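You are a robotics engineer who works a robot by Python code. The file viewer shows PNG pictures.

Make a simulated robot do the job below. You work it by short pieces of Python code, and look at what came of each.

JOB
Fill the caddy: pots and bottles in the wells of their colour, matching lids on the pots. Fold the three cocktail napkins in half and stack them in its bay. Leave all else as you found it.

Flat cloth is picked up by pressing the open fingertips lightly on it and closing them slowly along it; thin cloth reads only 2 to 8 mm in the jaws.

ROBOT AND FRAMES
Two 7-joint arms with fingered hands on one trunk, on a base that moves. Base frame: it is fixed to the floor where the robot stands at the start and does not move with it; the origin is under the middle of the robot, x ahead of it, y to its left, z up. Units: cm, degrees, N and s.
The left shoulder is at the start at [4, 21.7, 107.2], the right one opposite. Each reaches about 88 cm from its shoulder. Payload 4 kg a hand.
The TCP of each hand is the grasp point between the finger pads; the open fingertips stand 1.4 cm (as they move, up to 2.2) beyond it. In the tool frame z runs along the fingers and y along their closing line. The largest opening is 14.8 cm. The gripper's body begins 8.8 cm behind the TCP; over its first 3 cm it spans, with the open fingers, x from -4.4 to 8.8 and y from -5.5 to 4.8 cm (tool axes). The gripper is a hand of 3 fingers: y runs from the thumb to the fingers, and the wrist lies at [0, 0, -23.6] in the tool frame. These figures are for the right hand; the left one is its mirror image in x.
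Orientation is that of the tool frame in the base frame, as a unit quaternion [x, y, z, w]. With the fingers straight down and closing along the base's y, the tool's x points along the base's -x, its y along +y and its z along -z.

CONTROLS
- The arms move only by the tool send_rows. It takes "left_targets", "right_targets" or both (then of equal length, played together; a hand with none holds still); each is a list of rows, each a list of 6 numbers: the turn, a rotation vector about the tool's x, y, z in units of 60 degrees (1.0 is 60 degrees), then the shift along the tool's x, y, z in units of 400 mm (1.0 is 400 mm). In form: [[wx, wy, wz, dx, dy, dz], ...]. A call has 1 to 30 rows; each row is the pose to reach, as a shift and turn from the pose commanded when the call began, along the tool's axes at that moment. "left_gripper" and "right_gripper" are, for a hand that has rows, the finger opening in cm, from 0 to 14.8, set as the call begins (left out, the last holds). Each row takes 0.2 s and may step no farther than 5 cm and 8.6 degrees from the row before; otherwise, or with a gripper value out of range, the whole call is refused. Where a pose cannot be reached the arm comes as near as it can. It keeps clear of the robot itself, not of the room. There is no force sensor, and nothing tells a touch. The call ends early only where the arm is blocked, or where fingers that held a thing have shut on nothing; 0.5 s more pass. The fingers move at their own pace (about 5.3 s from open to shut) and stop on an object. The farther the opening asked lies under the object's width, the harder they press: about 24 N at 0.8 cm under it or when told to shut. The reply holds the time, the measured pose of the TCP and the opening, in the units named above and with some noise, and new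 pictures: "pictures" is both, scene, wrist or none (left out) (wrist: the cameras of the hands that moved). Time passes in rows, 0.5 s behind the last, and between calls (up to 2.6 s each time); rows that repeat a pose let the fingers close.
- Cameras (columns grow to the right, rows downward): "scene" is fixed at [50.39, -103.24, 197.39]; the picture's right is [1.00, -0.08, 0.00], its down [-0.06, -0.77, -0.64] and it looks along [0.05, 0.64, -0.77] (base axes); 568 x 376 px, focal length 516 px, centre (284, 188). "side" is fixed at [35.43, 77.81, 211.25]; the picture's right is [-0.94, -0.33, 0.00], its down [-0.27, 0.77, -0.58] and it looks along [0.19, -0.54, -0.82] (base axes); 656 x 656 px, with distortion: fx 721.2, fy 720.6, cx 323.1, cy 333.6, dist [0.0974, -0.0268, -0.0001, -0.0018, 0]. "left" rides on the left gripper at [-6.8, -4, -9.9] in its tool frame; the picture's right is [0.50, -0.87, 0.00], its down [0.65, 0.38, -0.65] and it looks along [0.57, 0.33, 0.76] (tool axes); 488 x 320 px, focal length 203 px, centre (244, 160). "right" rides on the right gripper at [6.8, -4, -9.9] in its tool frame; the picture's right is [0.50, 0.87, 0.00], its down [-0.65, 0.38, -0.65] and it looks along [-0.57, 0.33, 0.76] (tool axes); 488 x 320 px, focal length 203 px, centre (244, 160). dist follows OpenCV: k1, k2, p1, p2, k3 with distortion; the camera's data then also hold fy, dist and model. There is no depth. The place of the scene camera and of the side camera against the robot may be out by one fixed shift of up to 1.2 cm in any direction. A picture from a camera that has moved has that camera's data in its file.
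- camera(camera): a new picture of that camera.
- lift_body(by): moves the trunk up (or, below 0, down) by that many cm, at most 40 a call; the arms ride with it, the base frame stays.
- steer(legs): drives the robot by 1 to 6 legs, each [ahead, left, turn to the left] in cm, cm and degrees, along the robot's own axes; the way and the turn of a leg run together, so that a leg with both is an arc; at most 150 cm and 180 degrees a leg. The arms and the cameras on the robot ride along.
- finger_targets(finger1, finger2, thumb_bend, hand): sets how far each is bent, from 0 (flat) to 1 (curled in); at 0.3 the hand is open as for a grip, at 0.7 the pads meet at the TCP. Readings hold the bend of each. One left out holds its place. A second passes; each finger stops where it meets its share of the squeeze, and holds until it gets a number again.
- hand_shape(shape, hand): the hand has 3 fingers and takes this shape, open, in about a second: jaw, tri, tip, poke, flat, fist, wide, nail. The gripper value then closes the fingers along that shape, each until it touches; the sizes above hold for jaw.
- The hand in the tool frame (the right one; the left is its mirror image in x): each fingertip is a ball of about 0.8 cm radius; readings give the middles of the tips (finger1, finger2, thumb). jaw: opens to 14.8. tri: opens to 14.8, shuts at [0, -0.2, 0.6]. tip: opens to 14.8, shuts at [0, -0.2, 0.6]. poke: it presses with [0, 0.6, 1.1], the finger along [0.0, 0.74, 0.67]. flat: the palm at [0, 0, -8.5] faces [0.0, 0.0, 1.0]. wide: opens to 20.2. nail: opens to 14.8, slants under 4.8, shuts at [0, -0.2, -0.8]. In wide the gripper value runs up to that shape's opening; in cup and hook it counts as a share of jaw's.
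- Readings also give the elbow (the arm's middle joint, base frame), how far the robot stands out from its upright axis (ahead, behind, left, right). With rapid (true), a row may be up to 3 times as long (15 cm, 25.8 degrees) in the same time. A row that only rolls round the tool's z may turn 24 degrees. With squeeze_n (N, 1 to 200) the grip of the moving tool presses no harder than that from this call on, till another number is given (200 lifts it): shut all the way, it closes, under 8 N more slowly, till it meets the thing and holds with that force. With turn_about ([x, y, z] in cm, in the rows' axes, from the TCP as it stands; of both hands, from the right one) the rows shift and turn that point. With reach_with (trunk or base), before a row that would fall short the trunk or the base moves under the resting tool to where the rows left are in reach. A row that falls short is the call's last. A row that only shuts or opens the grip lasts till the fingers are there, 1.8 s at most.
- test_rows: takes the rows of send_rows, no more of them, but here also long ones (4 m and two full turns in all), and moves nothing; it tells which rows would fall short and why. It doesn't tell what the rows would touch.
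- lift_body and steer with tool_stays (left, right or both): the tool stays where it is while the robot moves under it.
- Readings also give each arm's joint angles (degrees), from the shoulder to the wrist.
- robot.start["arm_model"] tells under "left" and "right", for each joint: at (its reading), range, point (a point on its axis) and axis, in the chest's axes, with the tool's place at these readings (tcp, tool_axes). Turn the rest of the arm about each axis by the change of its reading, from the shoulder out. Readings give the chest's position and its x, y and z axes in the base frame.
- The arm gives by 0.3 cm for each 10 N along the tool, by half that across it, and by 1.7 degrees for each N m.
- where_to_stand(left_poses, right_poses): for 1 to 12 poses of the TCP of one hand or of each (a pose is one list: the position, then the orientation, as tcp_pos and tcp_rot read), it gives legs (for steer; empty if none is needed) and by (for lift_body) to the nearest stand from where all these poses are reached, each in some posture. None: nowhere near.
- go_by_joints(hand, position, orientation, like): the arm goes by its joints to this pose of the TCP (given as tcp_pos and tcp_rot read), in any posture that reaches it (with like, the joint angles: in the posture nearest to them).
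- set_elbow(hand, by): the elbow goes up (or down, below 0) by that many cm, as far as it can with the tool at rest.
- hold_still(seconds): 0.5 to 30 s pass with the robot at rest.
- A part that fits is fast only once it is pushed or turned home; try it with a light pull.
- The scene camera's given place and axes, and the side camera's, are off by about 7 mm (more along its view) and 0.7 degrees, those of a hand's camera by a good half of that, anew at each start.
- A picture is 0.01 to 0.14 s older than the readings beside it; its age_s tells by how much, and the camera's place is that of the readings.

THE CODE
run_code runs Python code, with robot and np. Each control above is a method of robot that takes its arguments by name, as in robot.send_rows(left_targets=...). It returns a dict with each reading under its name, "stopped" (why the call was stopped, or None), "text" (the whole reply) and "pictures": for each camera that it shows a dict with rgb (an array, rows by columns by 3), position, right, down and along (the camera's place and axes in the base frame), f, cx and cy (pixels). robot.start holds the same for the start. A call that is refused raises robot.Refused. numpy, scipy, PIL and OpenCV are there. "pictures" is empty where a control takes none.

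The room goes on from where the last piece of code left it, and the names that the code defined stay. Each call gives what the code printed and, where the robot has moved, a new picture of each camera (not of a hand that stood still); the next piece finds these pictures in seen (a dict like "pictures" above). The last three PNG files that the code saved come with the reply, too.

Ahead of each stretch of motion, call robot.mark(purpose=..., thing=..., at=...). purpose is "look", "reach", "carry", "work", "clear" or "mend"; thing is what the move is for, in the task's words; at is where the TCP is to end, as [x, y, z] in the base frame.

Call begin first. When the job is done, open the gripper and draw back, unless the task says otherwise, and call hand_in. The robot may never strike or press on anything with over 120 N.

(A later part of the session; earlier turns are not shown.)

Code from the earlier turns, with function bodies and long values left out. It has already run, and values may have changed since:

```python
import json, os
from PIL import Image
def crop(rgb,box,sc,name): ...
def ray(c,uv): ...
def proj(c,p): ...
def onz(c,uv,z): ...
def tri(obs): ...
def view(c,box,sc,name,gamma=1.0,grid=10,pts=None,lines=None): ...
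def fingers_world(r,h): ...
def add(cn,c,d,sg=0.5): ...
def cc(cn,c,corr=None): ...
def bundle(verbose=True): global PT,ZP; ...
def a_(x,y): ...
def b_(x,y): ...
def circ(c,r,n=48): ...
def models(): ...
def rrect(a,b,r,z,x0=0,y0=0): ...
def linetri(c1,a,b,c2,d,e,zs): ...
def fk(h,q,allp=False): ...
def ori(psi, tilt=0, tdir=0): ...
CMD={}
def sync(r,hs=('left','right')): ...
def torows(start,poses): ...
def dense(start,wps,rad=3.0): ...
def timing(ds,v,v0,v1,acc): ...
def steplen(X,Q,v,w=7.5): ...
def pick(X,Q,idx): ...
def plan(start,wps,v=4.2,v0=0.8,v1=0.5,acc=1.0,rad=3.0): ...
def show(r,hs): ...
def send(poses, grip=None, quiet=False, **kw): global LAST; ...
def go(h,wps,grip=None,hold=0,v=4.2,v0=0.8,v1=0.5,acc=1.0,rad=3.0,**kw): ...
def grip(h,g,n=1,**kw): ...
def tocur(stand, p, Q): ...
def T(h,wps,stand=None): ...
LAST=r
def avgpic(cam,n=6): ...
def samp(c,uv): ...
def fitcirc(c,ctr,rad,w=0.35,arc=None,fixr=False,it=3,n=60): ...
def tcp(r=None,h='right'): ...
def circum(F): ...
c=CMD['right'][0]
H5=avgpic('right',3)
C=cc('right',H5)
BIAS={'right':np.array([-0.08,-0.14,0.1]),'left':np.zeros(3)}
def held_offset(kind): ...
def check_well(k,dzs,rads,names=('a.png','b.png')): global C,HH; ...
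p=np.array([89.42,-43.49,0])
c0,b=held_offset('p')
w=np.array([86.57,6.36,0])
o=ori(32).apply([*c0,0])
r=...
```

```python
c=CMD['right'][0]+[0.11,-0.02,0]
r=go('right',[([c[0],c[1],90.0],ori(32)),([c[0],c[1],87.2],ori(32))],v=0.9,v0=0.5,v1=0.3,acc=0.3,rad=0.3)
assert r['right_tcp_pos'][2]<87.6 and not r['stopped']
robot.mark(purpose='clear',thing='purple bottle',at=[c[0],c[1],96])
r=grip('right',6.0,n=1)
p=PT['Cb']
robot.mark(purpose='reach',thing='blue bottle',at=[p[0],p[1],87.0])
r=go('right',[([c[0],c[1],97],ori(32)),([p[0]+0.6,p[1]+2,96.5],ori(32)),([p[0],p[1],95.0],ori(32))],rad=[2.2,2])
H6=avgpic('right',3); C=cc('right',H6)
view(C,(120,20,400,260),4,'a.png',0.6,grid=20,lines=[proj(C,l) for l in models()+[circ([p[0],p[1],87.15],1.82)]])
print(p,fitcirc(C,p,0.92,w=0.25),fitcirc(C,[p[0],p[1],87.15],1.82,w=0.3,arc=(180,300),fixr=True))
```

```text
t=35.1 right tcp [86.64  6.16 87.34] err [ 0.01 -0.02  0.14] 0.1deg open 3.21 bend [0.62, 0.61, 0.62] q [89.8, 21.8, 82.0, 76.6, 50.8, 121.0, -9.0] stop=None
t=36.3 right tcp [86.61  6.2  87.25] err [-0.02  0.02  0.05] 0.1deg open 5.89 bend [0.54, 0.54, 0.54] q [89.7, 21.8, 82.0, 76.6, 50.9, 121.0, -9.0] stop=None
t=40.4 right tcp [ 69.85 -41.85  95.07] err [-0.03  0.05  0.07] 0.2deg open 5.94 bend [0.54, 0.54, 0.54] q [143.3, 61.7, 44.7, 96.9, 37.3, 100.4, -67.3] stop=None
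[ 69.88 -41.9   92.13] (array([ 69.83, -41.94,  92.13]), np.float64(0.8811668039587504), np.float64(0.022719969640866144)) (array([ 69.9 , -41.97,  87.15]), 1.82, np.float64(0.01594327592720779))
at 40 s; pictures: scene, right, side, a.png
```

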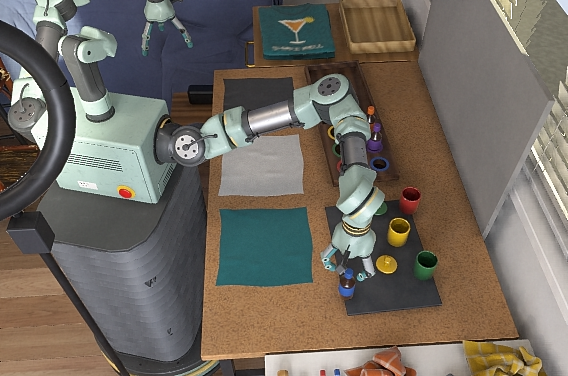

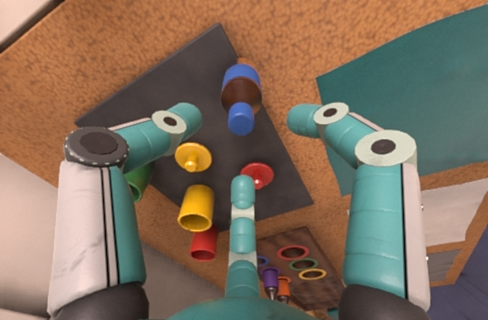

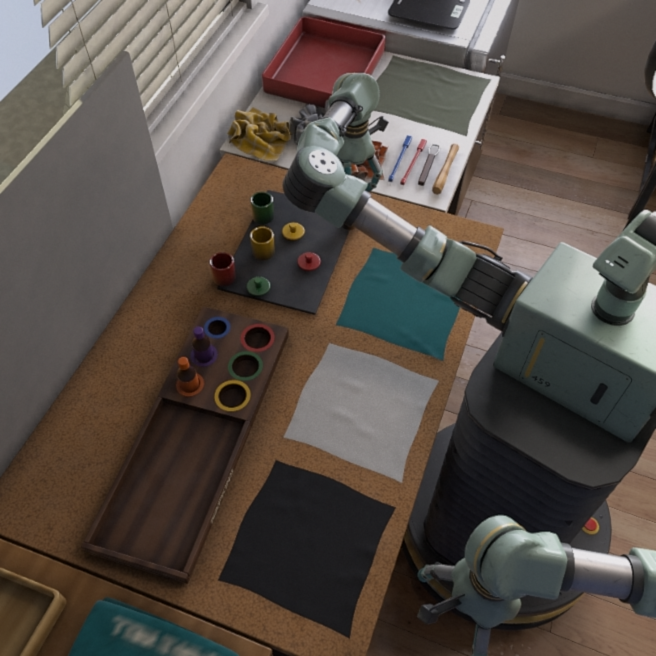

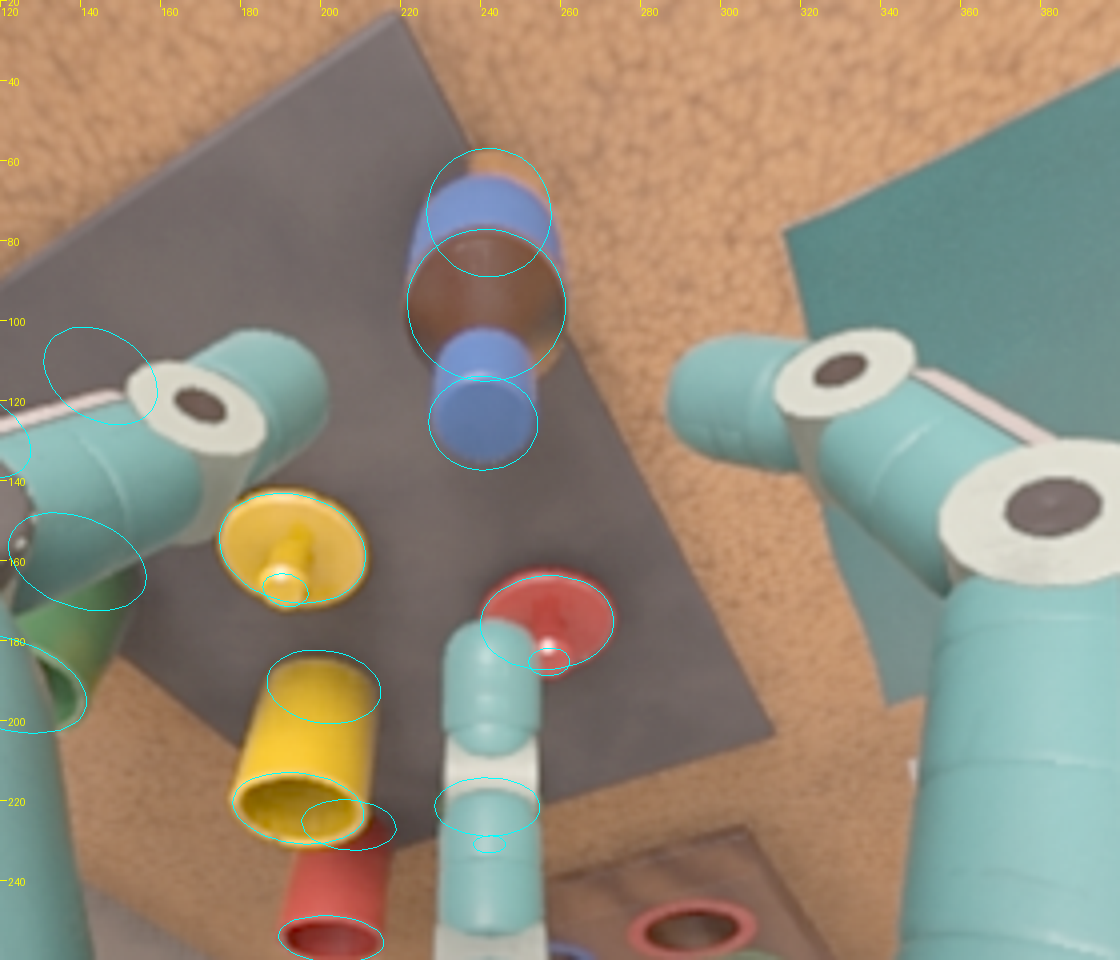

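```python
p=np.array([69.95,-41.94,0])
r=go('right',[([p[0],p[1],87.0],ori(32))],v=2.5)
r=grip('right',0,n=1,squeeze_n=15); print(r['right_fingertips'])
assert 3.0<r['right_opening']<4.0
c0,b=held_offset('b'); w=np.array([86.87+0.15,-1.12,0]); o=ori(32).apply([*c0,0])
robot.mark(purpose='carry',thing='blue bottle',at=[w[0],w[1],87.2])
r=go('right',[([p[0],p[1],93.3],ori(32)),([w[0]-o[0],w[1]-o[1],93.3],ori(32)),([w[0]-o[0],w[1]-o[1],90.8],ori(32))],rad=[3,2])
check_well('b',[0.15,-3.8,-5.9],[1.82,1.82,1.78])
```

```text
t=42.0 right tcp [ 69.9  -41.94  87.06] err [-0.05  0.    0.06] 0.2deg open 5.94 bend [0.54, 0.54, 0.54] q [137.5, 66.4, 58.2, 100.0, 48.7, 88.9, -65.0] stop=None
t=43.7 right tcp [ 69.92 -41.93  87.04] err [-0.03  0.01  0.04] 0.1deg open 3.21 bend [0.61, 0.62, 0.62] q [137.5, 66.4, 58.2, 100.0, 48.7, 88.9, -65.0] stop=None
[[2.06, 1.19, 0.47], [-1.99, 1.3, 0.61], [0.05, -2.4, 0.63]]
t=47.4 right tcp [87.02 -1.12 90.85] err [ 0.01 -0.01  0.05] 0.1deg open 3.24 bend [0.62, 0.62, 0.61] q [101.5, 26.8, 85.5, 80.3, 44.0, 111.0, -13.0] stop=None
tcp [87.02 -1.12 90.85] fingers centre [-0.01 -0.03] [87.04 -1.14 90.85]
ring (array([86.9 , -1.05, 83.55]), 2.88, np.float64(0.014006467538565381)) (array([86.86, -1.13, 83.55]), 2.0, np.float64(0.0049258843903196015))
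held 0.15 (array([86.85, -1.21, 91.  ]), 1.82, np.float64(0.00503671156271146))
held -3.8 (array([86.82, -1.07, 87.05]), 1.82, np.float64(0.00906405279382927))
held -5.9 (array([86.71, -1.18, 84.95]), 1.78, np.float64(0.014216835729620847))
at 47 s; pictures: scene, right, side, a.png, t.png, b.png
```

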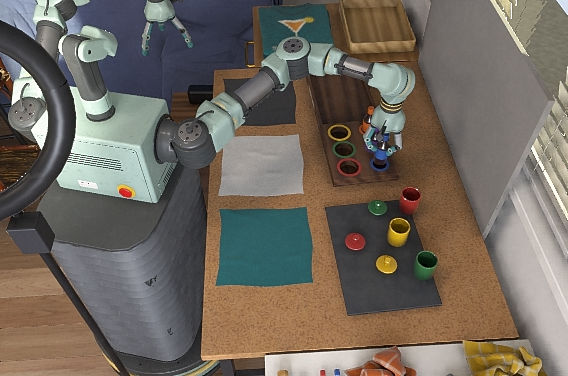

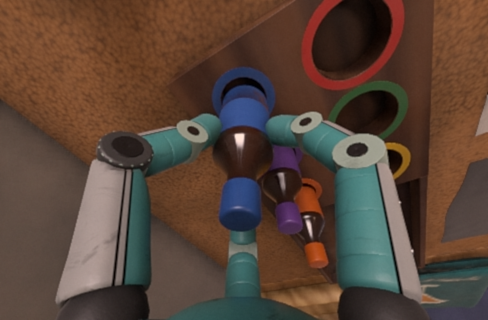

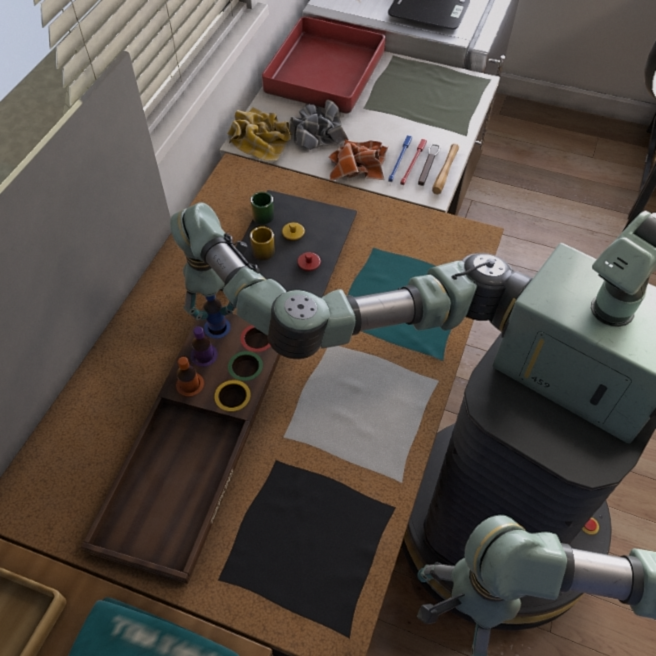

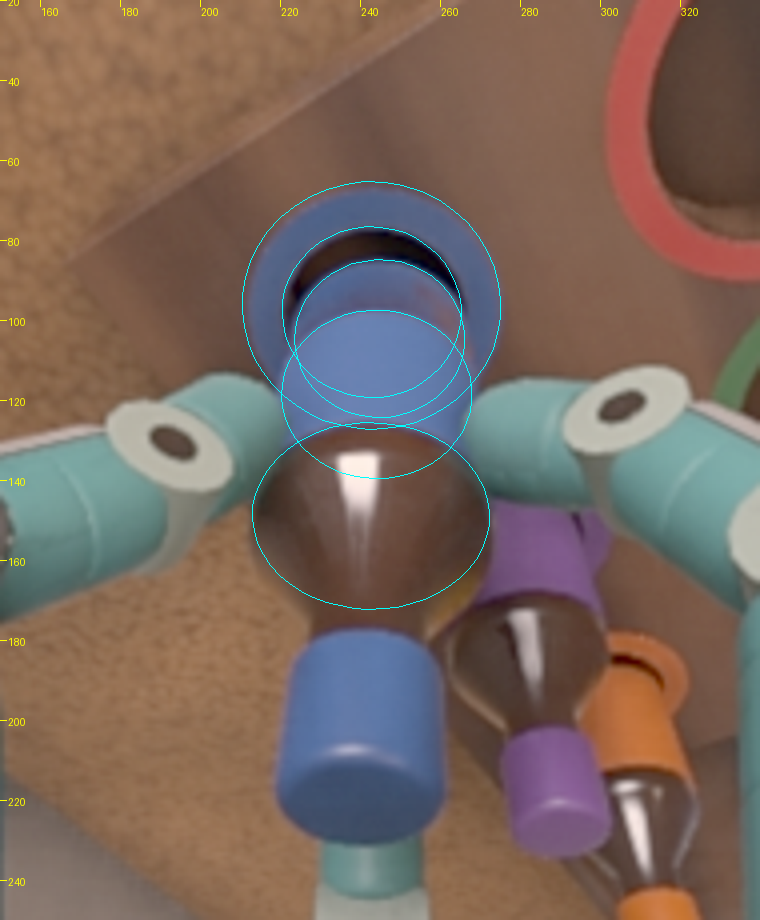

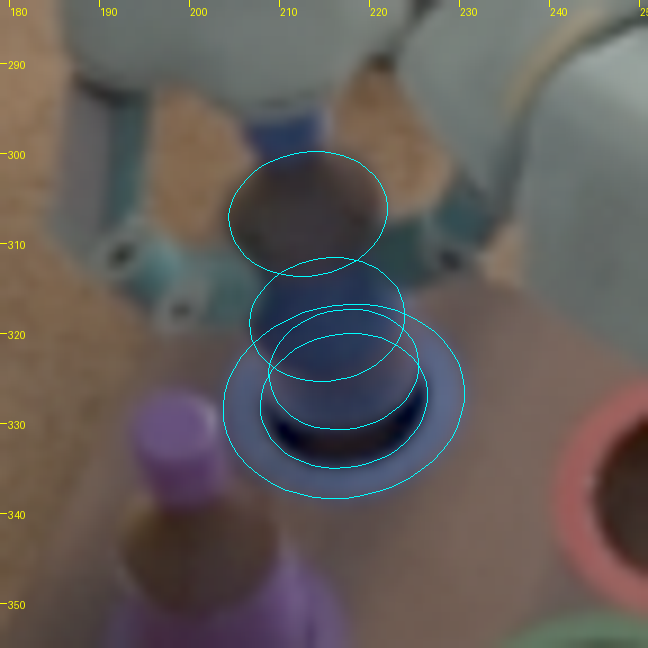

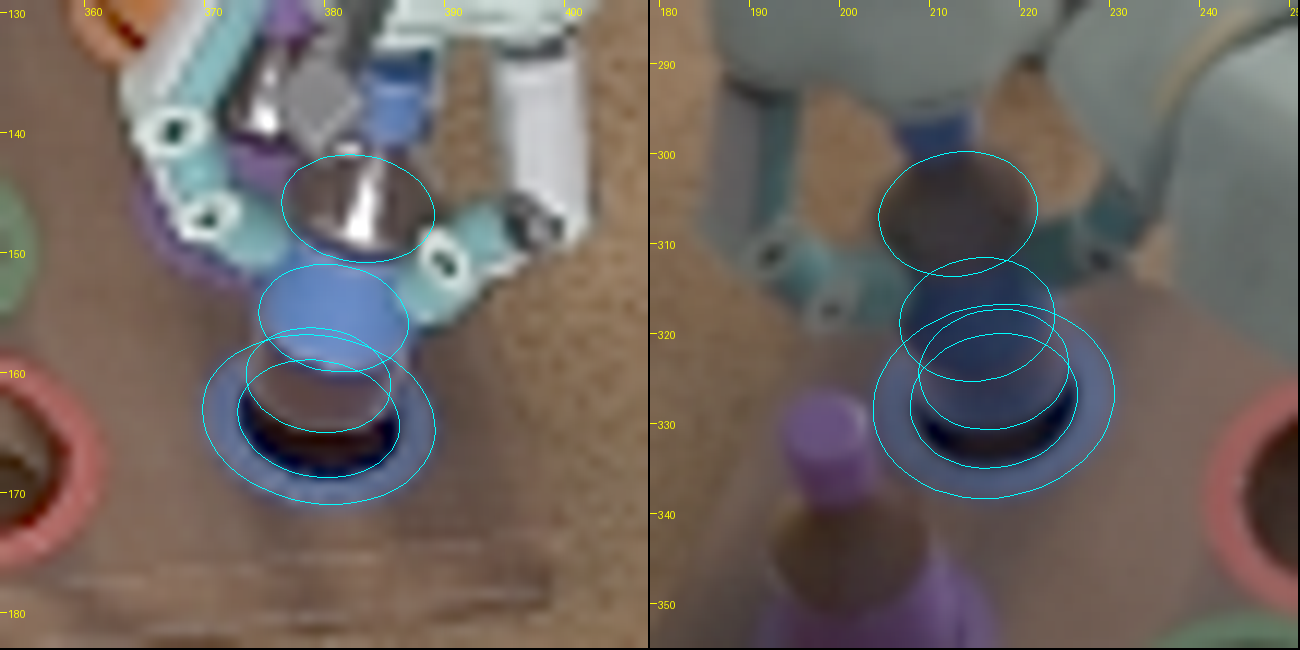

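```python
c=CMD['right'][0]+[0.09,0.03,0]
r=go('right',[([c[0],c[1],90.0],ori(32)),([c[0],c[1],87.25],ori(32))],v=0.9,v0=0.5,v1=0.3,acc=0.3,rad=0.3)
assert r['right_tcp_pos'][2]<87.65 and not r['stopped']
robot.mark(purpose='clear',thing='blue bottle',at=[c[0],c[1],96])
r=grip('right',6.0,n=1)
p=PT['Py']
robot.mark(purpose='reach',thing='yellow pot',at=[p[0],p[1],86.5])
r=go('right',[([c[0],c[1],97],ori(32)),([p[0],p[1]+3,95],ori(14)),([p[0],p[1],90.5],ori(12))],rad=[2.2,4],grip=7.6)
def look_pot(k):
    global C,HH
    HH=avgpic('right',3); C=cc('right',HH); p=PT['P'+k]
    a=fitcirc(C,p,2.27,w=0.2); b=fitcirc(C,a[0],2.6,w=0.15); print(p,a,b)
    view(C,(140,20,360,230),4,'a.png',0.6,grid=20,lines=[proj(C,l) for l in [circ(a[0],a[1]),circ(b[0],b[1]),circ([a[0][0],a[0][1],81],2.3)]])
    return a[0]
q=look_pot('y')
```

```text
t=48.8 right tcp [87.12 -1.1  87.44] err [ 0.02 -0.02  0.19] 0.1deg open 3.24 bend [0.62, 0.62, 0.61] q [96.9, 27.1, 88.1, 81.1, 48.8, 109.1, -12.7] stop=None
t=50.1 right tcp [87.09 -1.08 87.24] err [-0.01 -0.   -0.01] 0.1deg open 5.89 bend [0.53, 0.54, 0.54] q [96.7, 27.0, 88.3, 81.1, 49.1, 109.0, -12.7] stop=None
t=53.0 right tcp [ 86.39 -26.71  90.52] err [-0.02 -0.01  0.02] 0.2deg open 7.48 bend [0.5, 0.5, 0.49] q [111.3, 54.2, 77.5, 78.3, 43.4, 106.4, -16.9] stop=None
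[ 86.41 -26.7   87.  ] (array([ 86.43, -26.63,  87.  ]), np.float64(2.3402731901423772), np.float64(0.0173577084083798)) (array([ 86.45, -26.61,  87.  ]), np.float64(2.6435724552473814), np.float64(0.02025613134710791))
at 53 s; pictures: scene, right, side, a.png
```

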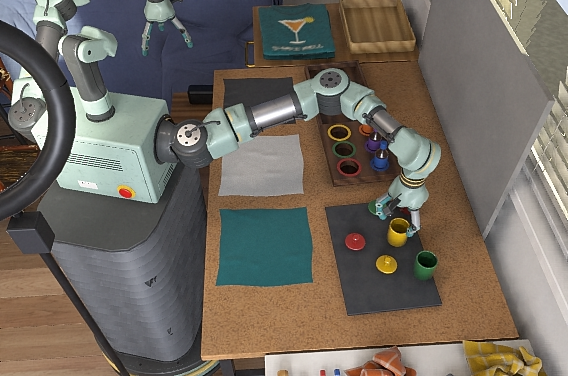

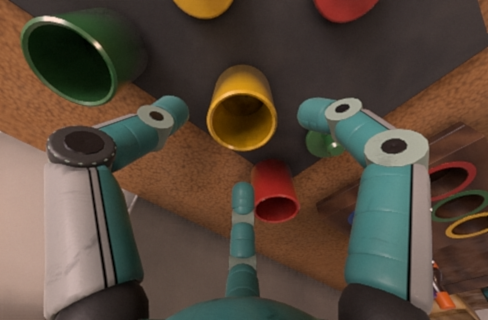

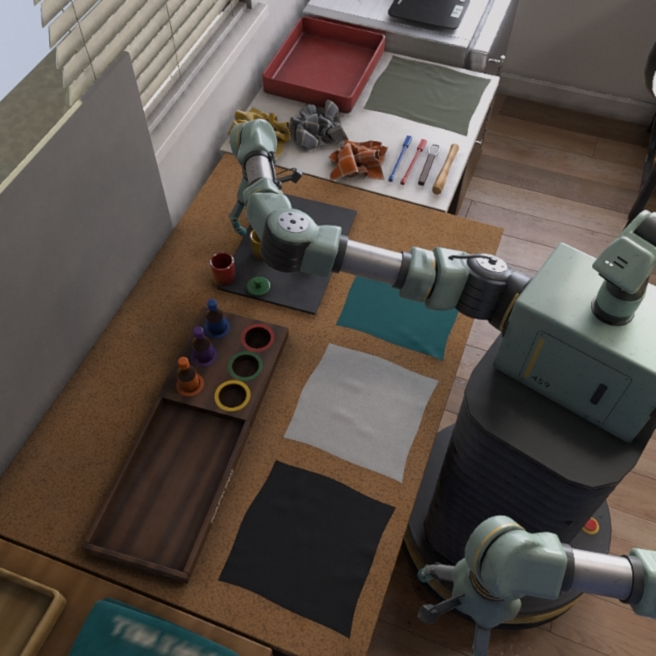

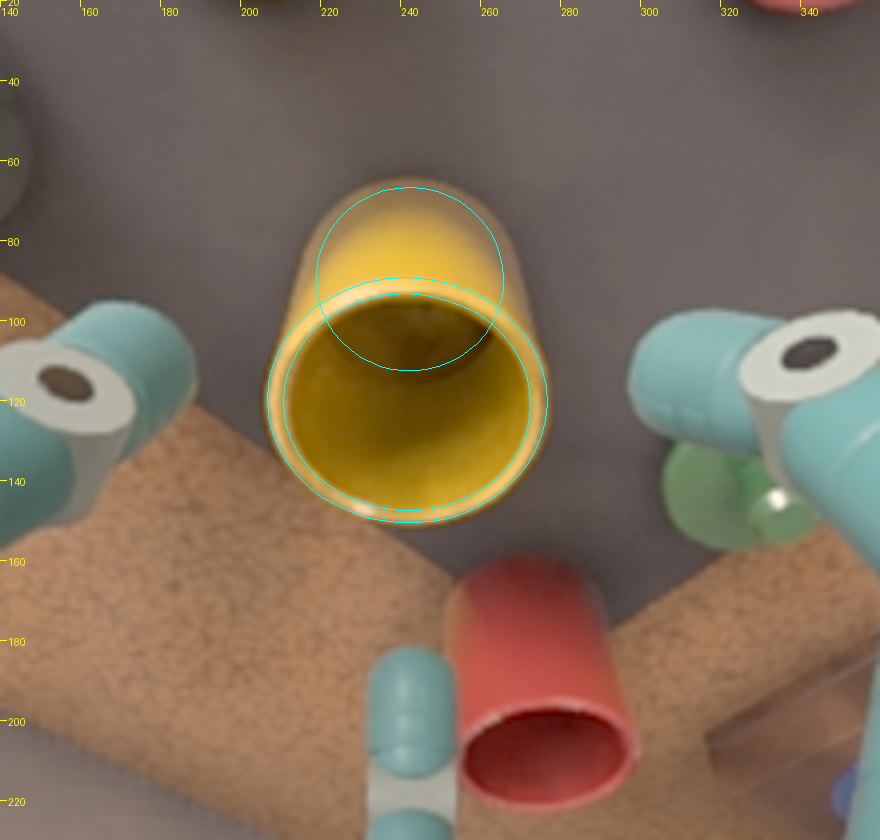

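```python
PSI=12
def check_pot(k,psi=12):
    global C,HH
    HH=avgpic('right',3); C=cc('right',HH); t,Q=tcp(); c0,b=held_offset(k); w=PT['W'+k]; m=210+psi
    print('tcp',t,'fingers centre',c0,b)
    r1=fitcirc(C,w,3.67,w=0.3,arc=(m-85,m+85),fixr=True); r2=fitcirc(C,w,2.8,w=0.2,arc=(m-50,m+50),fixr=True); print('ring',r1,r2)
    a=fitcirc(C,b+[0,0,0.5],2.33,w=0.2); print('rim',a)
    bo=fitcirc(C,b+[0,0,-4.9],2.6,w=0.25,arc=(m-50,m+50),fixr=True); print('foot',bo)
    L=[circ(r1[0],3.67),circ(r2[0],2.8),circ(a[0],a[1]),circ(bo[0],2.6)]
    view(C,(150,30,340,220),5,'a.png',0.6,grid=20,lines=[proj(C,l) for l in L])
    S=cc('scene',avgpic('scene',2)); D=cc('side',avgpic('side',2)); im=Image.new('RGB',(1300,650))
    for i,cam in enumerate((S,D)):
        u,v=proj(cam,w+[0,0,3]).astype(int); hw,sc=((27,12) if i==0 else (36,9))
        view(cam,(u-hw,v-hw,u+hw,v+hw),sc,'/tmp/t.png',0.6,lines=[proj(cam,l) for l in L]); im.paste(Image.open('/tmp/t.png'),(650*i,0))
    os.remove('/tmp/t.png'); im.save('b.png')
def carry_pot(k,p,w,name):
    r=go('right',[([p[0],p[1],86.5],ori(PSI))],v=2.0)
    r=grip('right',0,n=1,squeeze_n=15); print(r['right_fingertips'])
    assert 4.4<r['right_opening']<5.6
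    c0,b=held_offset(k); o=ori(PSI).apply([*c0,0]); e=np.array(w[:2])-o[:2]
    robot.mark(purpose='carry',thing=name,at=[e[0],e[1],86.8])
    wps=[([p[0],p[1],91.8],ori(PSI)),([78,-11,91.5],ori(PSI)),([e[0],e[1],91.5],ori(PSI)),([e[0],e[1],90.2],ori(PSI))]
    r=go('right',wps,rad=[2,8,1]); check_pot(k)
carry_pot('y',[86.54,-26.63],[77.08+0.15,13.5],'yellow pot')
```

```text
t=54.3 right tcp [ 86.5  -26.67  86.54] err [-0.04 -0.04  0.04] 0.2deg open 7.48 bend [0.5, 0.5, 0.49] q [106.0, 55.0, 84.6, 79.2, 48.3, 101.5, -15.2] stop=None
t=55.9 right tcp [ 86.53 -26.68  86.47] err [-0.01 -0.05 -0.03] 0.2deg open 4.86 bend [0.58, 0.57, 0.57] q [106.0, 55.1, 84.6, 79.2, 48.3, 101.5, -15.1] stop=None
[[2.68, 1.57, 0.6], [-2.79, 1.67, 0.57], [-0.08, -3.19, 0.52]]
t=59.4 right tcp [77.15 13.48 90.26] err [ 0.   -0.01  0.06] 0.2deg open 4.86 bend [0.58, 0.57, 0.57] q [93.7, 3.5, 81.6, 92.7, 44.5, 121.3, 12.2] stop=None
tcp [77.15 13.48 90.26] fingers centre [-0.13 -0.03] [77.28 13.48 90.26]
ring (array([77.01, 13.6 , 83.56]), 3.67, np.float64(0.015742252023078107)) (array([76.94, 13.54, 83.56]), 2.8, np.float64(0.004300016205030621))
rim (array([77.26, 13.59, 90.76]), np.float64(2.473786459347855), np.float64(0.0317450678685538))
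foot (array([76.94, 13.5 , 85.36]), 2.6, np.float64(0.005757824224456476))
at 59 s; pictures: scene, right, side, a.png, b.png
```

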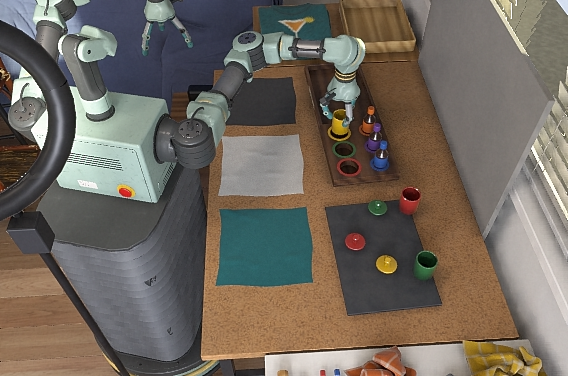

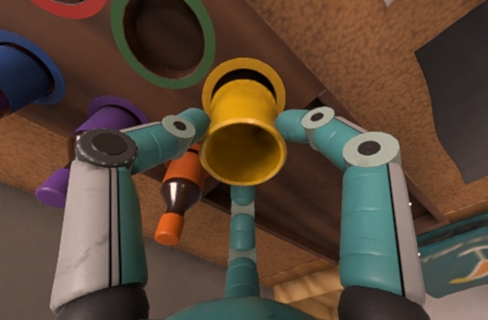

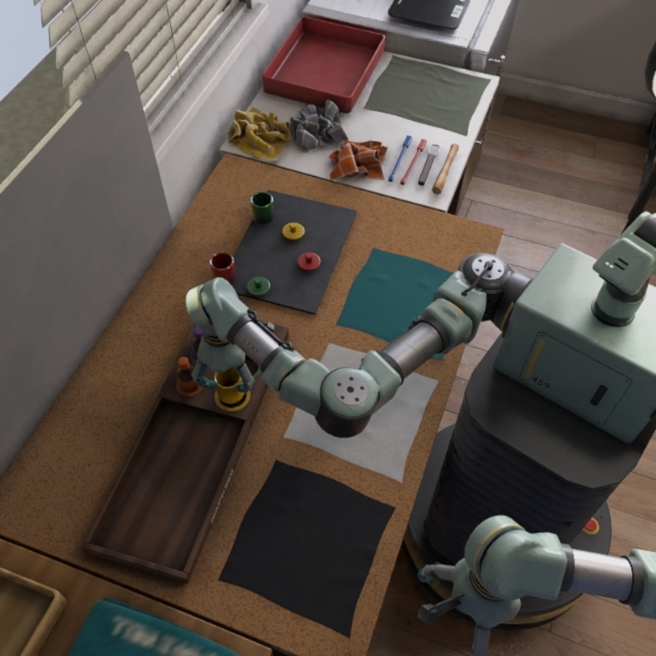

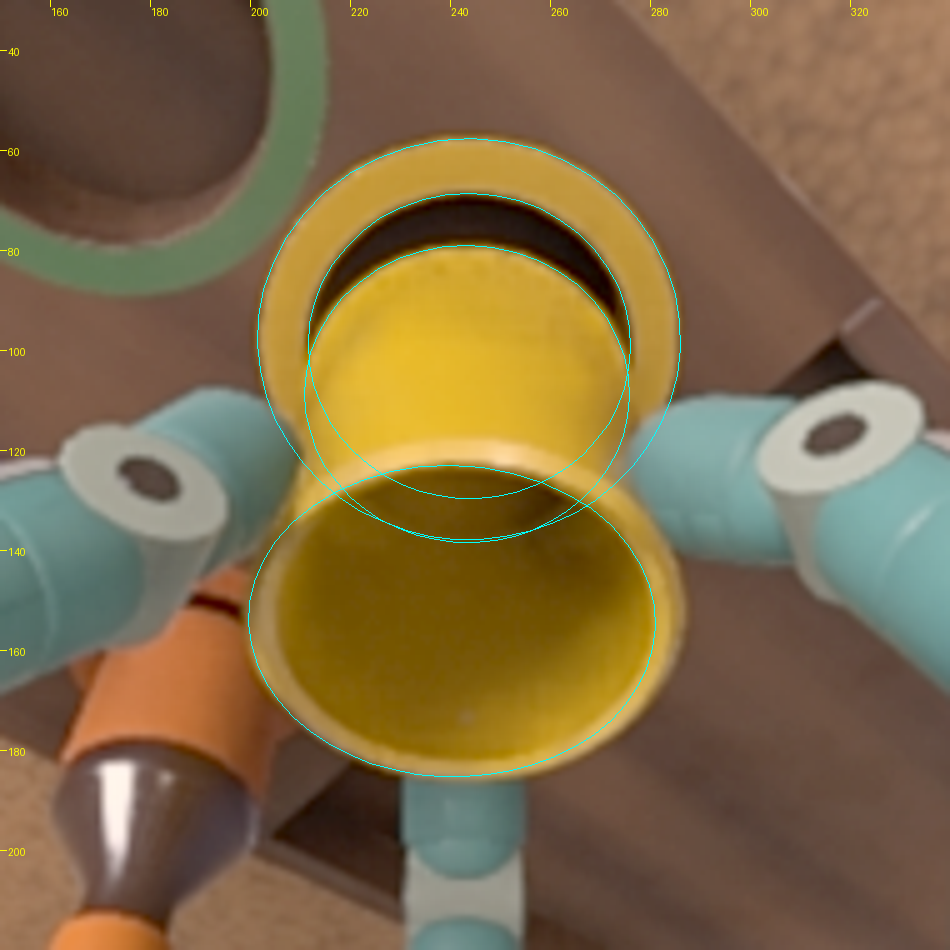

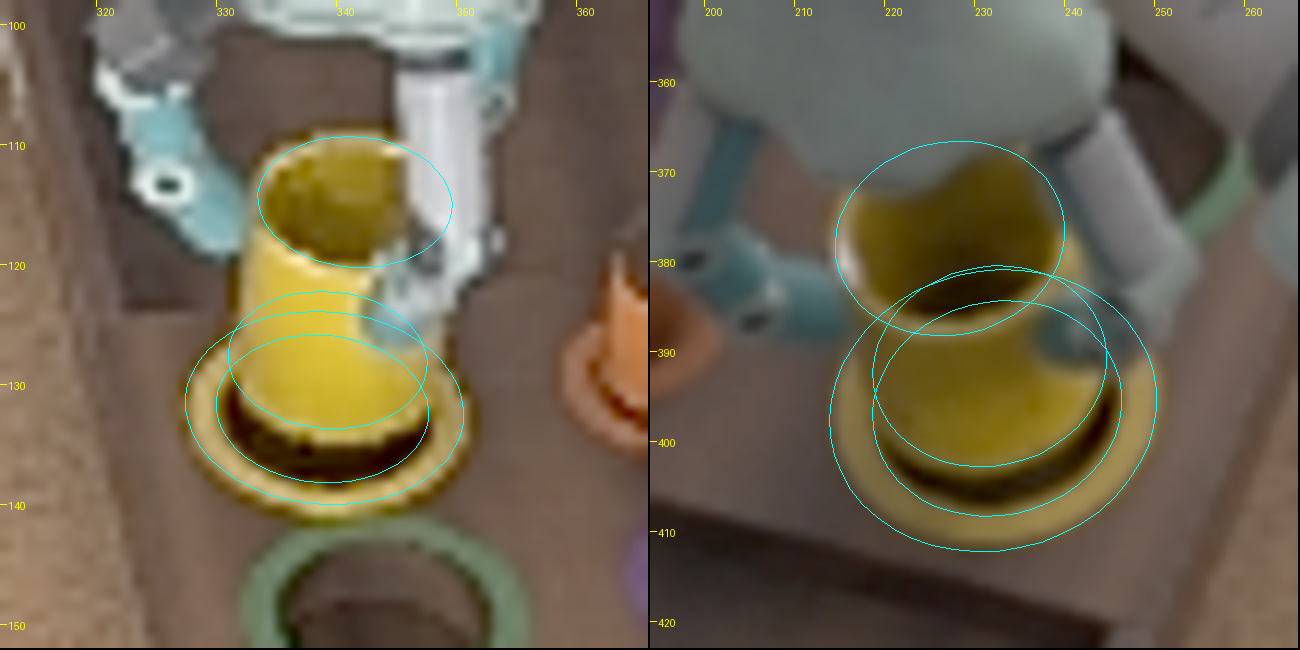

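```python
def seat_pot(dxy,name):
    c=CMD['right'][0]+[dxy[0],dxy[1],0]
    r=go('right',[([c[0],c[1],89.6],ori(PSI)),([c[0],c[1],86.72],ori(PSI))],v=0.9,v0=0.4,v1=0.3,acc=0.3,rad=0.3)
    assert r['right_tcp_pos'][2]<87.1 and not r['stopped']
    robot.mark(purpose='clear',thing=name,at=[c[0],c[1],92])
    grip('right',7.2,n=1); return c
c=seat_pot([0,0.02],'yellow pot')
p=PT['Pg']
robot.mark(purpose='reach',thing='green pot',at=[p[0],p[1],86.5])
r=go('right',[([c[0],c[1],92],ori(PSI)),([77,-11,92],ori(PSI)),([p[0],p[1],92],ori(PSI)),([p[0],p[1],90.5],ori(PSI))],rad=[2.2,8,1.2],grip=7.6)
q=look_pot('g')
```

```text
t=60.9 right tcp [77.1  13.51 86.83] err [-0.05  0.    0.11] 0.2deg open 4.86 bend [0.58, 0.57, 0.57] q [89.1, 3.3, 82.6, 93.7, 49.6, 120.5, 12.4] stop=None
t=62.1 right tcp [77.11 13.5  86.75] err [-0.04 -0.01  0.03] 0.2deg open 7.1 bend [0.51, 0.51, 0.51] q [89.0, 3.3, 82.6, 93.6, 49.6, 120.5, 12.4] stop=None
t=66.1 right tcp [ 90.68 -37.44  90.56] err [-0.04  0.04  0.06] 0.2deg open 7.53 bend [0.5, 0.5, 0.49] q [123.8, 76.0, 58.7, 45.4, 45.0, 115.7, -11.8] stop=None
[ 90.72 -37.48  87.  ] (array([ 90.81, -37.4 ,  87.  ]), np.float64(2.3386333517887135), np.float64(0.018019926650265194)) (array([ 90.79, -37.37,  87.  ]), np.float64(2.619927774362205), np.float64(0.026529566665509874))
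at 66 s; pictures: scene, right, side, a.png
```

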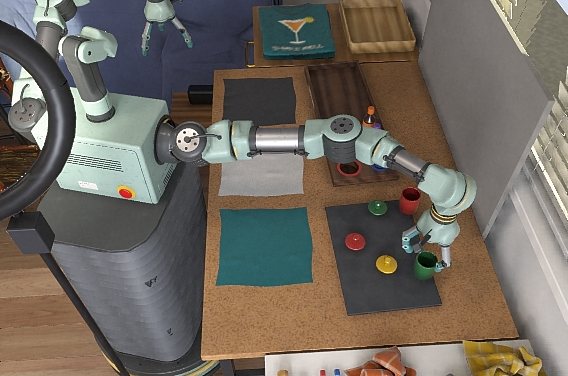

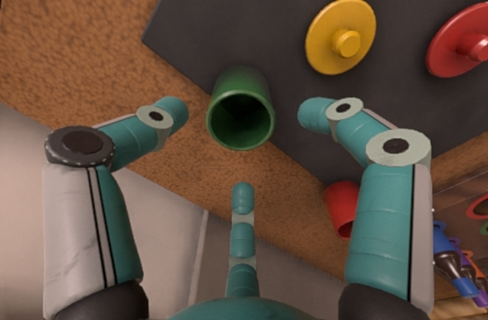

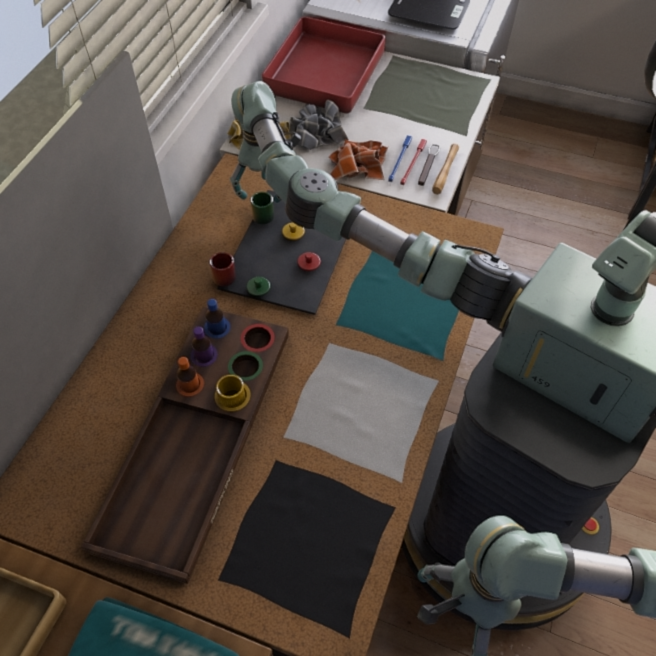

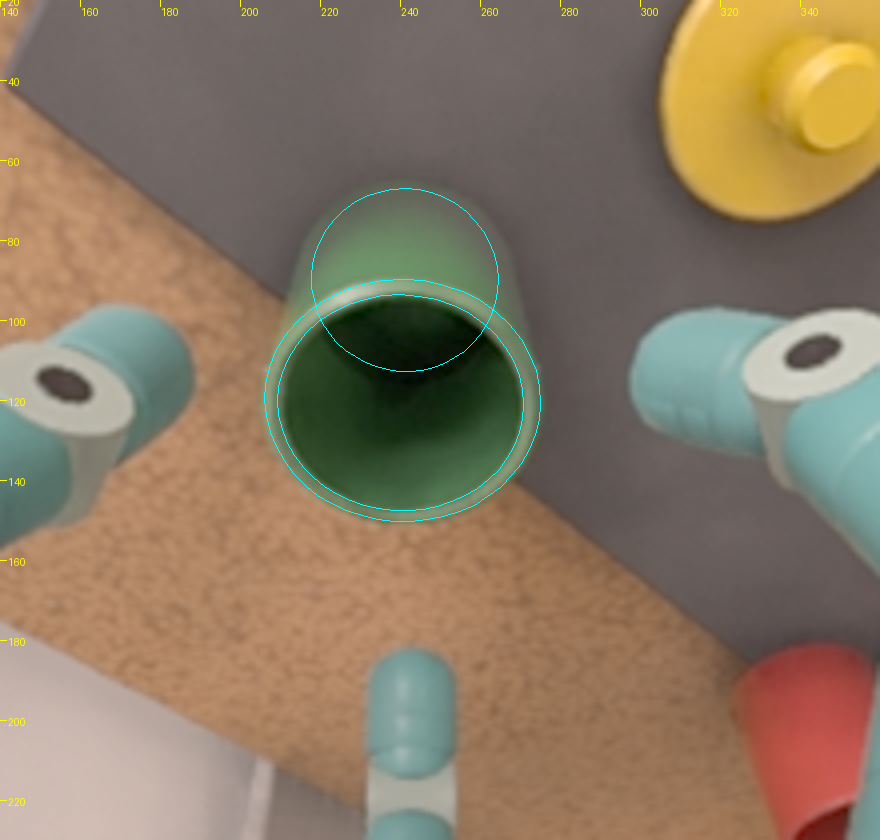

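```python
carry_pot('g',[90.92,-37.4],[77.36+0.15,6.0],'green pot')
```

```text
t=67.3 right tcp [ 90.9  -37.38  86.57] err [-0.02  0.02  0.07] 0.2deg open 7.53 bend [0.5, 0.5, 0.49] q [120.0, 76.2, 70.7, 46.5, 44.8, 106.0, -6.8] stop=None
t=68.8 right tcp [ 90.92 -37.39  86.52] err [0.   0.01 0.02] 0.2deg open 4.89 bend [0.57, 0.57, 0.56] q [120.0, 76.3, 70.8, 46.4, 44.9, 106.0, -6.7] stop=None
[[2.73, 1.57, 0.53], [-2.77, 1.62, 0.61], [0.0, -3.2, 0.55]]
t=72.6 right tcp [77.47  5.97 90.23] err [-0.   -0.04  0.03] 0.2deg open 4.91 bend [0.58, 0.57, 0.56] q [97.0, 8.4, 83.8, 100.6, 44.3, 115.1, 2.7] stop=None
tcp [77.47  5.97 90.23] fingers centre [-0.04 -0.01] [77.51  5.97 90.23]
ring (array([77.33,  6.08, 83.56]), 3.67, np.float64(0.01117005047552122)) (array([77.25,  6.05, 83.56]), 2.8, np.float64(0.005574892544087495))
rim (array([77.29,  5.93, 90.73]), np.float64(2.3112302438173886), np.float64(0.01562684022059635))
foot (array([77.23,  5.89, 85.33]), 2.6, np.float64(0.005542898002326213))
at 73 s; pictures: scene, right, side, a.png, b.png
```

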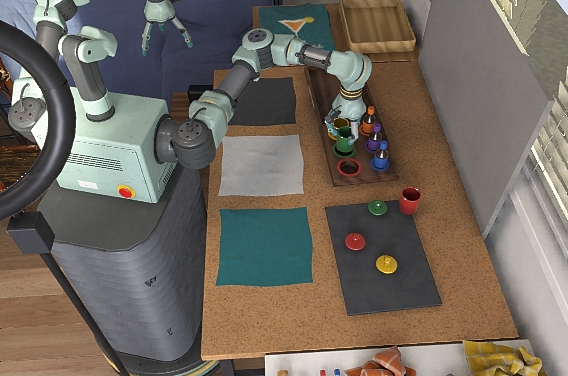

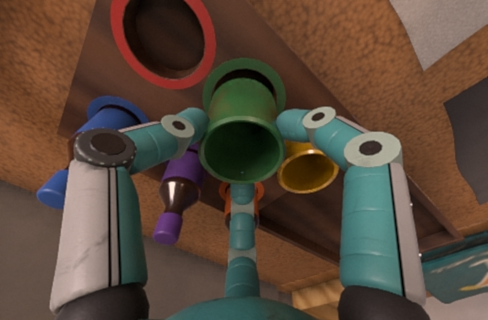

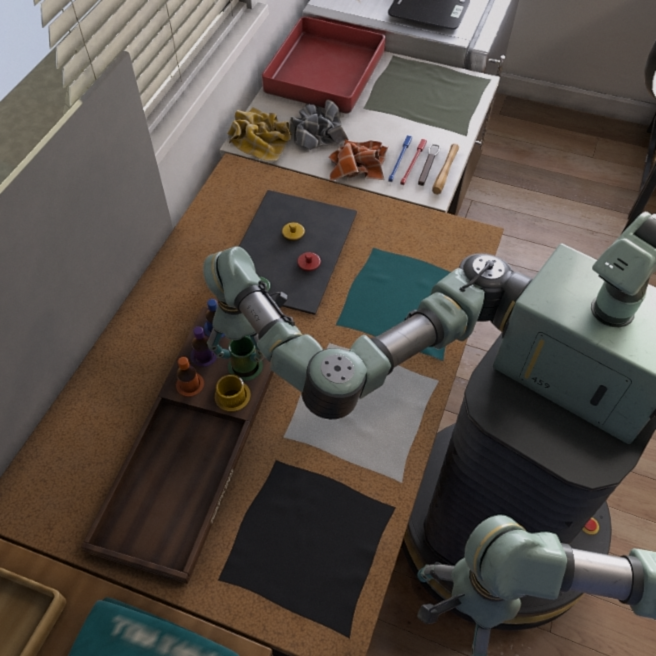

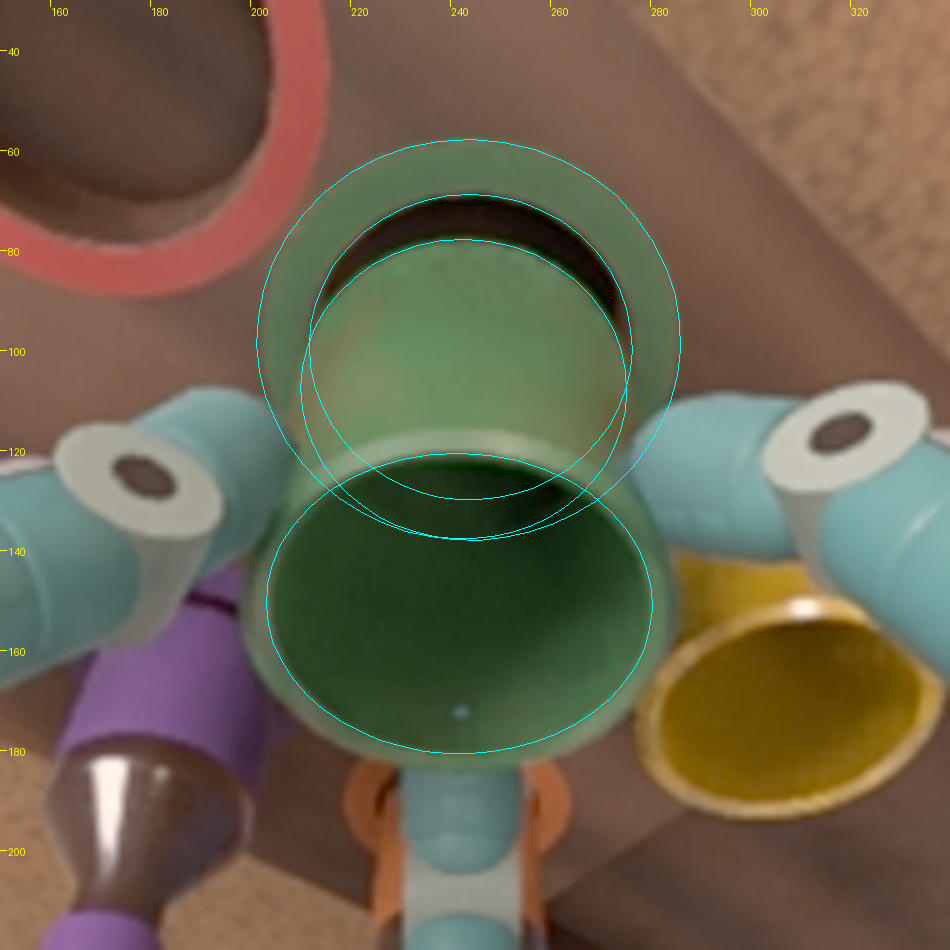

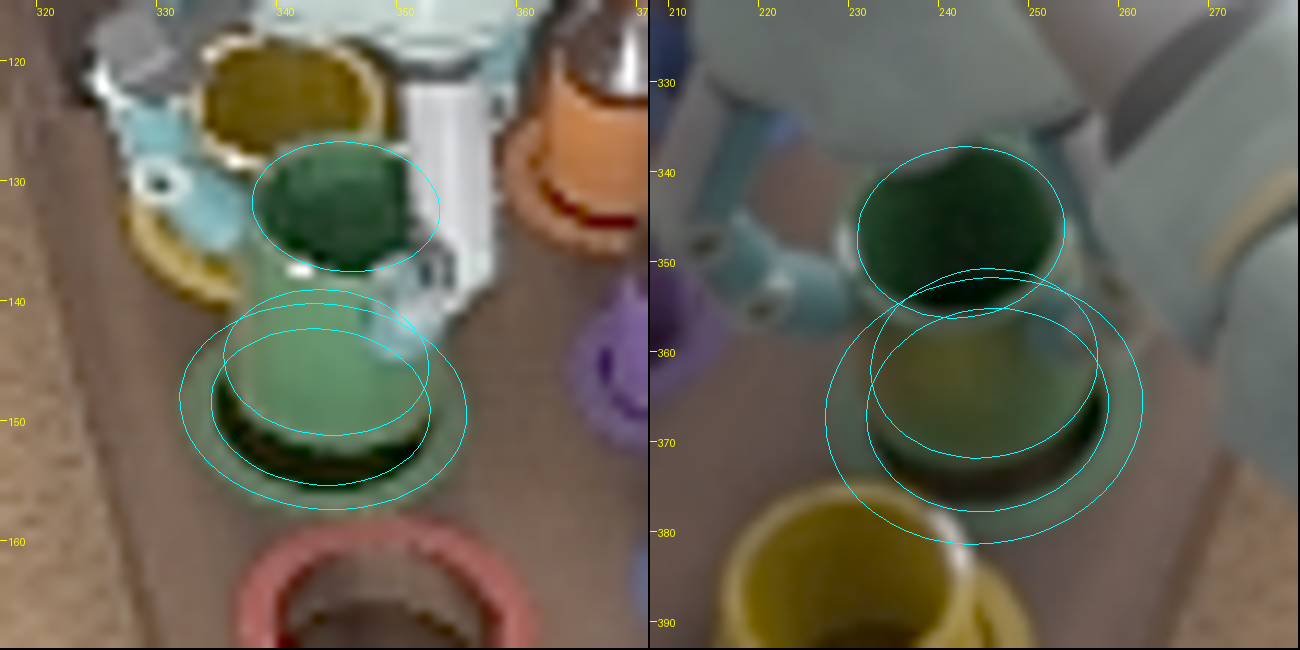

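```python
c=seat_pot([0.01,0.12],'green pot')
p=PT['Pr']
robot.mark(purpose='reach',thing='red pot',at=[p[0],p[1],86.5])
r=go('right',[([c[0],c[1],92],ori(PSI)),([77,-12,92],ori(PSI)),([p[0],p[1],92],ori(PSI)),([p[0],p[1],90.5],ori(PSI))],rad=[2.2,6,1.2],grip=7.6)
q=look_pot('r')
```

```text
t=74.1 right tcp [77.45  6.13 86.89] err [-0.03  0.    0.17] 0.2deg open 4.91 bend [0.58, 0.57, 0.56] q [92.5, 8.3, 85.7, 101.5, 49.3, 114.5, 2.7] stop=None
t=75.6 right tcp [77.47  6.15 86.74] err [-0.01  0.02  0.02] 0.2deg open 7.18 bend [0.51, 0.51, 0.5] q [92.3, 8.3, 85.7, 101.4, 49.4, 114.5, 2.7] stop=None
t=78.4 right tcp [ 92.02 -16.37  90.56] err [-0.01  0.    0.06] 0.3deg open 7.59 bend [0.5, 0.5, 0.49] q [104.9, 48.7, 81.7, 65.6, 43.8, 111.4, -0.9] stop=None
[ 92.03 -16.37  86.99] (array([ 92.05, -16.27,  86.99]), np.float64(2.3236771883535243), np.float64(0.015010851522531121)) (array([ 92.07, -16.29,  86.99]), np.float64(2.621795790078026), np.float64(0.02284519775324978))
at 78 s; pictures: scene, right, side, a.png
```

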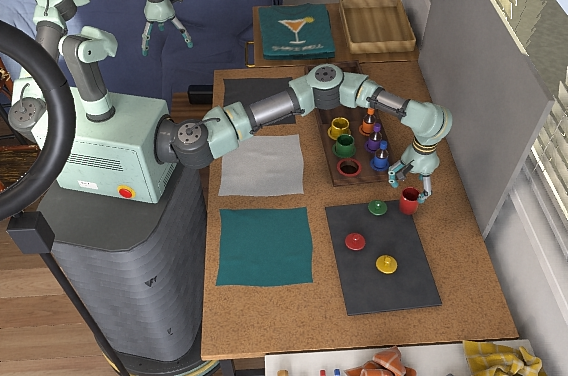

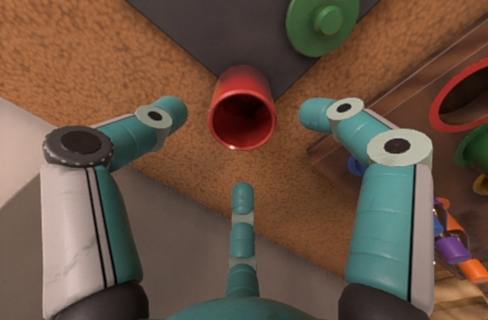

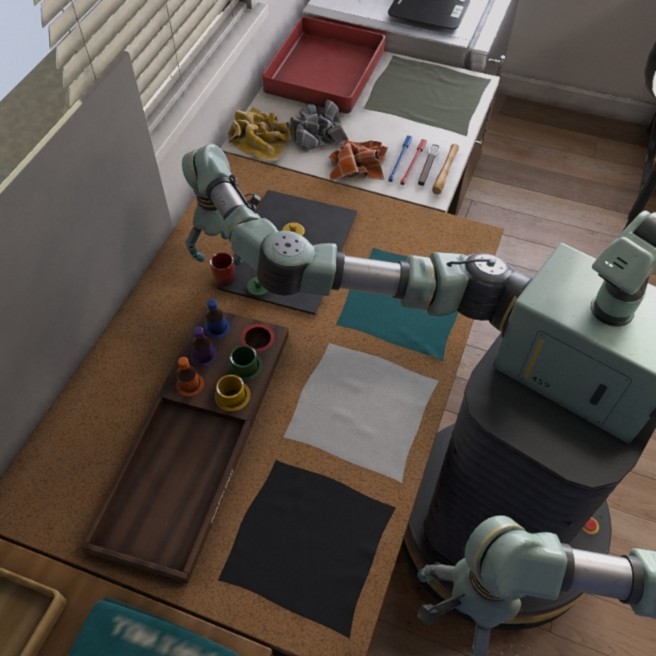

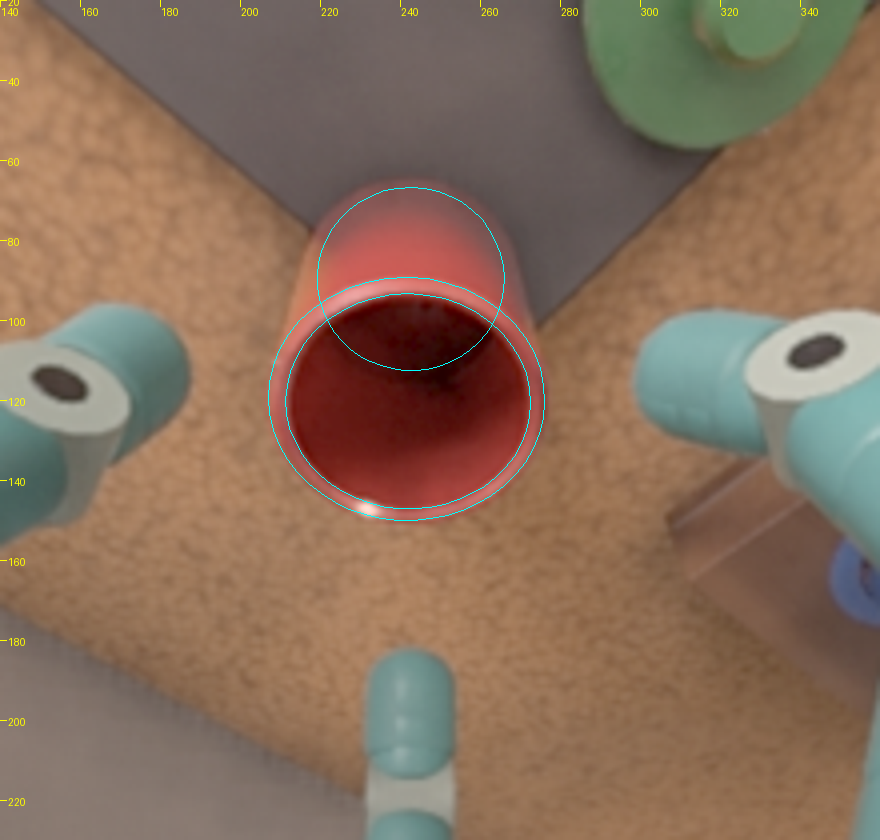

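```python
carry_pot('r',[92.18,-16.29],[77.64+0.15,-1.48+0.08],'red pot')
```

```text
t=79.5 right tcp [ 92.13 -16.31  86.55] err [-0.05 -0.02  0.05] 0.2deg open 7.59 bend [0.5, 0.5, 0.49] q [99.0, 49.0, 87.3, 66.7, 48.9, 107.6, 0.4] stop=None
t=81.3 right tcp [ 92.14 -16.3   86.5 ] err [-0.04 -0.01  0.  ] 0.2deg open 4.97 bend [0.58, 0.58, 0.56] q [98.9, 49.0, 87.3, 66.7, 49.0, 107.5, 0.5] stop=None
[[2.73, 1.57, 0.5], [-2.54, 1.55, 0.49], [-0.09, -3.35, 0.45]]
t=84.0 right tcp [77.8  -1.19 90.24] err [-0.05  0.    0.04] 0.2deg open 4.97 bend [0.58, 0.58, 0.56] q [99.7, 15.2, 84.3, 105.3, 44.6, 110.4, -6.2] stop=None
tcp [77.8  -1.19 90.24] fingers centre [ 0.   -0.13] [77.83 -1.32 90.24]
ring (array([77.64, -1.38, 83.55]), 3.67, np.float64(0.01717734861223108)) (array([77.57, -1.43, 83.55]), 2.8, np.float64(0.006033402610620131))
rim (array([77.73, -1.38, 90.74]), np.float64(2.4019320269193383), np.float64(0.023995234995477954))
foot (array([77.56, -1.32, 85.34]), 2.6, np.float64(0.006444500629534833))
at 84 s; pictures: scene, right, side, a.png, b.png
```

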